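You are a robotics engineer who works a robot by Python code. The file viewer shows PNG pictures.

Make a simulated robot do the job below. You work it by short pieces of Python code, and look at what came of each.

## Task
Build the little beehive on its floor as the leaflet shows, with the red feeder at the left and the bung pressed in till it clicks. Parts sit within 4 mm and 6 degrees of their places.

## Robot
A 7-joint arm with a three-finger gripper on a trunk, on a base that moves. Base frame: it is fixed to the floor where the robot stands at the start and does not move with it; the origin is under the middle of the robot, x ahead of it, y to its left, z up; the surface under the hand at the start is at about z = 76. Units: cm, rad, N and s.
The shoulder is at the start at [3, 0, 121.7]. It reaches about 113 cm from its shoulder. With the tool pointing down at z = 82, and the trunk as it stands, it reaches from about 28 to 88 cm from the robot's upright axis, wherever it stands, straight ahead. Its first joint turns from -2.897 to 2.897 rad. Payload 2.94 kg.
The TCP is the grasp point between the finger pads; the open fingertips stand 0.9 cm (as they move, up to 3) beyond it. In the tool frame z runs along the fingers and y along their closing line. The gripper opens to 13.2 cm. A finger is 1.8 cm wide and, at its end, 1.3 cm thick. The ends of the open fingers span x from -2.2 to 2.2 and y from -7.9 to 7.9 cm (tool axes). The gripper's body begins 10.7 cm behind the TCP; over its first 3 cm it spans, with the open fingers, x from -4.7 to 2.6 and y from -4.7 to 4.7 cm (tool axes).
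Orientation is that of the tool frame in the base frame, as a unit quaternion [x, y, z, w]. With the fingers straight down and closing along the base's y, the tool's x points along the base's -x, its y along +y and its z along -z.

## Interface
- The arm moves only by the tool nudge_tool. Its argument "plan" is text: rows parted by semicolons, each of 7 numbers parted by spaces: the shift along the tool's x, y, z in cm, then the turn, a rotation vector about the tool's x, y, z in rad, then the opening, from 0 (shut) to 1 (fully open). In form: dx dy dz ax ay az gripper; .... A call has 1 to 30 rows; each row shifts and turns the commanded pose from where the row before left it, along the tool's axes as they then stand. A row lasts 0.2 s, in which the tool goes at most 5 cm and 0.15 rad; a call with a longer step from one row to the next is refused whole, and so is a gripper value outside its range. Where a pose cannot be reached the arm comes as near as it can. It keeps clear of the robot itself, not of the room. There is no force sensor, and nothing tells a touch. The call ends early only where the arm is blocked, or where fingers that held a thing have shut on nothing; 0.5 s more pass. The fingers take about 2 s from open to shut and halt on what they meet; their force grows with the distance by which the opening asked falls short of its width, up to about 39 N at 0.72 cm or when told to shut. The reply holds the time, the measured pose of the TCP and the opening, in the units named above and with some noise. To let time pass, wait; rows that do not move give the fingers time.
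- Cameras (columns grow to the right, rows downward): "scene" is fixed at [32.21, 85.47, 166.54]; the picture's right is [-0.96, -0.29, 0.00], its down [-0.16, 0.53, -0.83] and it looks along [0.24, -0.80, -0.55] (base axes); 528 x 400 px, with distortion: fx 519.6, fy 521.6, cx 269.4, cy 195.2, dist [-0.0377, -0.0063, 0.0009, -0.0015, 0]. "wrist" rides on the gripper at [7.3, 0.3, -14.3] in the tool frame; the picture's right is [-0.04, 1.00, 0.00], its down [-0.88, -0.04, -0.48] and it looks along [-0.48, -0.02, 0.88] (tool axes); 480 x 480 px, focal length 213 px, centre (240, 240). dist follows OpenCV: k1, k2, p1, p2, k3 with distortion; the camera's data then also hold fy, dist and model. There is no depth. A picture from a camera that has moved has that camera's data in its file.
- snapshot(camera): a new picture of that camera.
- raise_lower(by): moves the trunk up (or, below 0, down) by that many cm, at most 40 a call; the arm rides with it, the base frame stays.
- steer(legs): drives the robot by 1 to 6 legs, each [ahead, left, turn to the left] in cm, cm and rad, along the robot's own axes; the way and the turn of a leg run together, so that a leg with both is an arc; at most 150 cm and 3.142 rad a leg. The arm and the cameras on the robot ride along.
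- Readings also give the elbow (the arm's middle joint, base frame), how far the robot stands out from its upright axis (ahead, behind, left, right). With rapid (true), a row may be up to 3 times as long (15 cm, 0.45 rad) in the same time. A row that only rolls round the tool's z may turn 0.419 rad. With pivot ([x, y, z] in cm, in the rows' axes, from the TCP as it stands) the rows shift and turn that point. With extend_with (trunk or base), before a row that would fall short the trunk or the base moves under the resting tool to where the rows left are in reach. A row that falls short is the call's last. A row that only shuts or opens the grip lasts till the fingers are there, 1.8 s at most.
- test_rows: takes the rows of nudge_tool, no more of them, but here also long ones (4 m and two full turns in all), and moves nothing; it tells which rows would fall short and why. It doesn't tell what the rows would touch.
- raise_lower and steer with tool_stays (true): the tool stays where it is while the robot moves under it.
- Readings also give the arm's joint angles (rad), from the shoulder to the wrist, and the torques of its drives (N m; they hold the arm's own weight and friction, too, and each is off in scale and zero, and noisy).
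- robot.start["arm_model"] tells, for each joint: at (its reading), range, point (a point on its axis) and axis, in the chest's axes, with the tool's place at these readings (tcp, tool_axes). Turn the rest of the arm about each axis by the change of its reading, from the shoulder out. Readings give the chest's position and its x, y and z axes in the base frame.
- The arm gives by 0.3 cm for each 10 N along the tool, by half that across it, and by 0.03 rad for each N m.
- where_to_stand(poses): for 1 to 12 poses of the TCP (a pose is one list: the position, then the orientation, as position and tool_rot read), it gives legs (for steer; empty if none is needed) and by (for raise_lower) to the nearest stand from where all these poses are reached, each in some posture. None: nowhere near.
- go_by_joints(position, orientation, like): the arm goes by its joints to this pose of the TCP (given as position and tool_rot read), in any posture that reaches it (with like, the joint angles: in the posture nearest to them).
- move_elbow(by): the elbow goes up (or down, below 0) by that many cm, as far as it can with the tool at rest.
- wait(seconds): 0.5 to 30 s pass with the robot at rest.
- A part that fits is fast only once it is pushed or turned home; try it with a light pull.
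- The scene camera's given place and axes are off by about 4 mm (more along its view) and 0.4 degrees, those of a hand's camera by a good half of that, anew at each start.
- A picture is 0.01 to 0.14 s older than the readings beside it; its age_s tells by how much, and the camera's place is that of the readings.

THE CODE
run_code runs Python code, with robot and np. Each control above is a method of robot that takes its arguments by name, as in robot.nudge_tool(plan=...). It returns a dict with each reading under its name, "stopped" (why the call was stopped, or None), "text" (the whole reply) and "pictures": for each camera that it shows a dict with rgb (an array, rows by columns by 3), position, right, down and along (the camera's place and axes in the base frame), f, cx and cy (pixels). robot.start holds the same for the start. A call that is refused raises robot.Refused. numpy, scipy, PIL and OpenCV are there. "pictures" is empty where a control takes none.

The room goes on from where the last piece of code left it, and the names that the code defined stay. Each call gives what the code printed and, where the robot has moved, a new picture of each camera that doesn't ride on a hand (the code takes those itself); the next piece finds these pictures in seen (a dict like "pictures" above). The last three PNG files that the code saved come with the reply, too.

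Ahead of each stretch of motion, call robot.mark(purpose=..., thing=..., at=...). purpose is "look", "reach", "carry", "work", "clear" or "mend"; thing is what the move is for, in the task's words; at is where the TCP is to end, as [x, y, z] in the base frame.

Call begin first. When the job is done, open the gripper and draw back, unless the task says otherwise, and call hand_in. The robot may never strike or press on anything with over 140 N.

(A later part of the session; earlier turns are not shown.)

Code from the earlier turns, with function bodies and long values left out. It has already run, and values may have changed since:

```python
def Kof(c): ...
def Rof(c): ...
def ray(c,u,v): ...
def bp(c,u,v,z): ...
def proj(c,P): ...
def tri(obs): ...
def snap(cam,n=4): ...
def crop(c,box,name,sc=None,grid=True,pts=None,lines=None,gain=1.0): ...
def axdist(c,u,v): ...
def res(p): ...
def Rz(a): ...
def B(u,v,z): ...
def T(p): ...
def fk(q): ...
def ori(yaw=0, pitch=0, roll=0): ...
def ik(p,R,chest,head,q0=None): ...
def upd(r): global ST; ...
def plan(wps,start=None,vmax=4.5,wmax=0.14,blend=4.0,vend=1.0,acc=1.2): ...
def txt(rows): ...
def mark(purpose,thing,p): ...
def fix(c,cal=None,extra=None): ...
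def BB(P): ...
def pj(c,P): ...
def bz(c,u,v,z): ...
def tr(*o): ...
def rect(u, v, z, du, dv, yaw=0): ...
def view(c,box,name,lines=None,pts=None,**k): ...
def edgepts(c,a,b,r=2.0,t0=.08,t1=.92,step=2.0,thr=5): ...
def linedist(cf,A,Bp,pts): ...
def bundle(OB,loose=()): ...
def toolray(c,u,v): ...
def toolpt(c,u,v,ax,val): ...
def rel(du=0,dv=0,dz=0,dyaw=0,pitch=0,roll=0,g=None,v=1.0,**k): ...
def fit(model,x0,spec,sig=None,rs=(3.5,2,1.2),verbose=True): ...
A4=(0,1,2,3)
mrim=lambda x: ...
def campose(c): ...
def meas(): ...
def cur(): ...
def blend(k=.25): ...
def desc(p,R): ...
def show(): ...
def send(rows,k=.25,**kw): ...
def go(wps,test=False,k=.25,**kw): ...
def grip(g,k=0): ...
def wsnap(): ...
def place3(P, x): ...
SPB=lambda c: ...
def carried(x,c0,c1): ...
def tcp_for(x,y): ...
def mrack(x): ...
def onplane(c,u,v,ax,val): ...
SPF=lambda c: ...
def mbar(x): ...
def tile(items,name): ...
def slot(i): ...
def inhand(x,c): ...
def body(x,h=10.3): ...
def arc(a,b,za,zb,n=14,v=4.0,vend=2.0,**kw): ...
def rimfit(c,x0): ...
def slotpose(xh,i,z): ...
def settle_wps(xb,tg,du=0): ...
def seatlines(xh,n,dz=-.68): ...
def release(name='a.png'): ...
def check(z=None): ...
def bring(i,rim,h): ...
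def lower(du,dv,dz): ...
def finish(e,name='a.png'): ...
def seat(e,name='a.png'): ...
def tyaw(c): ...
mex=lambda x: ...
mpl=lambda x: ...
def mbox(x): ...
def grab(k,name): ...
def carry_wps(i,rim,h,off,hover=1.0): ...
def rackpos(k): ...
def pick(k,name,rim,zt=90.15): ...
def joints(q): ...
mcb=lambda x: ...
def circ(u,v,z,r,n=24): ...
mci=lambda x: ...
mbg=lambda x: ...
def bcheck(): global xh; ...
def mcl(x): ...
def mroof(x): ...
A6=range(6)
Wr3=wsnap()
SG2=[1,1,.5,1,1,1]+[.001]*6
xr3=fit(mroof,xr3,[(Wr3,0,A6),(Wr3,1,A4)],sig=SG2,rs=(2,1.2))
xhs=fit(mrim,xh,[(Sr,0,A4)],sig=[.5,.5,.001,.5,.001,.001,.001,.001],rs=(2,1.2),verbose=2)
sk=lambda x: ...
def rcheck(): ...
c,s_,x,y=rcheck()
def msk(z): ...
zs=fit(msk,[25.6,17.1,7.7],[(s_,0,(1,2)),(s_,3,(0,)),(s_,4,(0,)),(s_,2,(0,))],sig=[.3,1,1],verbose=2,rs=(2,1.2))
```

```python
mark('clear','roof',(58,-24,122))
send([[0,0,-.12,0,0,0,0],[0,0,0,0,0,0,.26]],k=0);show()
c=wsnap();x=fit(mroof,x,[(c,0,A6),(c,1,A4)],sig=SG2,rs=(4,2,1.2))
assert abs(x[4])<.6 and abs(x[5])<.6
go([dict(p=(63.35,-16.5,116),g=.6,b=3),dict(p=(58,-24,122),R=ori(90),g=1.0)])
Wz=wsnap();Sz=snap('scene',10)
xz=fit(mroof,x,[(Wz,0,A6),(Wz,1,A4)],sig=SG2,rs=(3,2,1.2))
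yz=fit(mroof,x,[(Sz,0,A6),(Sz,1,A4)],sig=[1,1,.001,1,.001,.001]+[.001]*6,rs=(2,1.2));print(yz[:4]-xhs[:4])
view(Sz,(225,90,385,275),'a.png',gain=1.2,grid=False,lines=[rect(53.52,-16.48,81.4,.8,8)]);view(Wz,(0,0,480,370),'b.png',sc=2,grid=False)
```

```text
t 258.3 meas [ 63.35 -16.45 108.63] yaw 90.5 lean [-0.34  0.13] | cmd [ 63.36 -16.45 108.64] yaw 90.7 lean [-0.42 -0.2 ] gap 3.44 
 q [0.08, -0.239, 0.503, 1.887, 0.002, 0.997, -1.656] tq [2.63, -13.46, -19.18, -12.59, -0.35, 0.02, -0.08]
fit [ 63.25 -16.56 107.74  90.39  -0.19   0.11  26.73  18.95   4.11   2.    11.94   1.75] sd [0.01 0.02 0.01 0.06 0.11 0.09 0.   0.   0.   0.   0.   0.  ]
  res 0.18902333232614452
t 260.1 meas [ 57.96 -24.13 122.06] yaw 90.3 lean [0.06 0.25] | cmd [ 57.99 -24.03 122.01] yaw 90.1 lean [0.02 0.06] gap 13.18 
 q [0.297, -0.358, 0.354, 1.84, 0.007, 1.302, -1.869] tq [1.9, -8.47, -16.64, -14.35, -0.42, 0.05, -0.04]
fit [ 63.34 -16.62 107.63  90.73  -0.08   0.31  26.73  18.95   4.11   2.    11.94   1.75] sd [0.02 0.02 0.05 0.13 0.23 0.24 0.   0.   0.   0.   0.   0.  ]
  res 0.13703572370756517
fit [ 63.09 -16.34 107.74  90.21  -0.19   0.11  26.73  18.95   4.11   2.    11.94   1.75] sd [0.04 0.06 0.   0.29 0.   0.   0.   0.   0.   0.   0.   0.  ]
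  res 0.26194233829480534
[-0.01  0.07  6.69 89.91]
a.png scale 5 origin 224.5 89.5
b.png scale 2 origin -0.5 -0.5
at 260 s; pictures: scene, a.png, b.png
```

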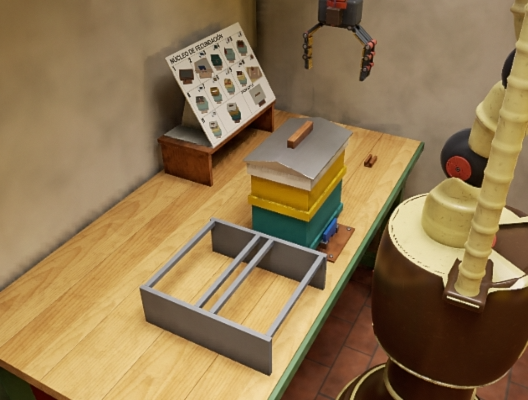

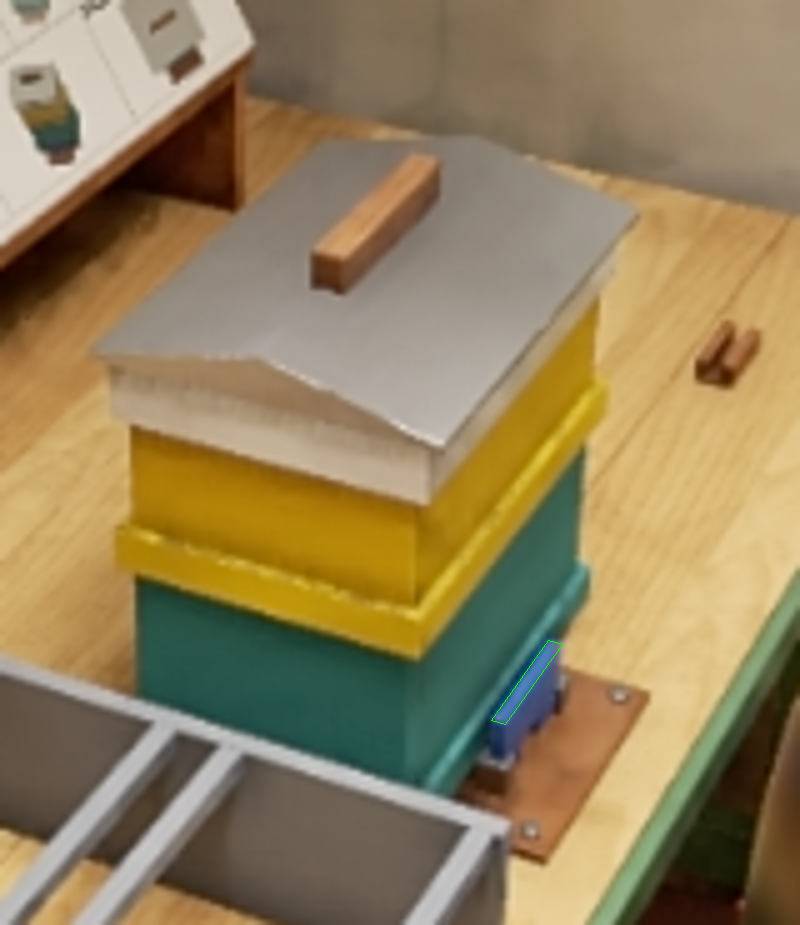

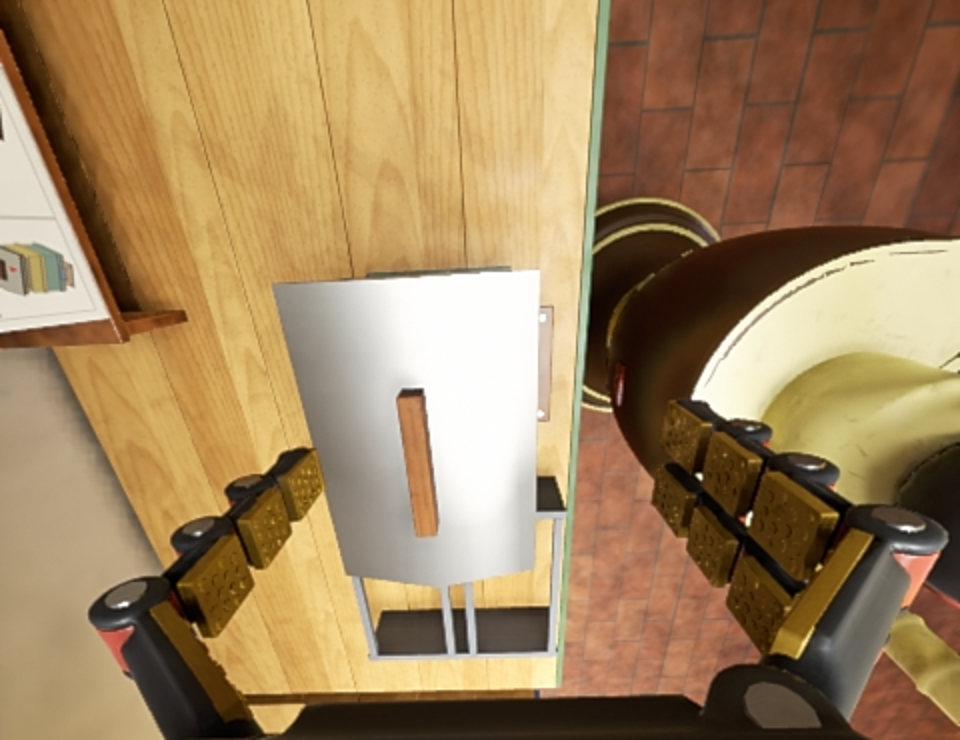

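Request:
hand_in()

```text
Handed in.
```

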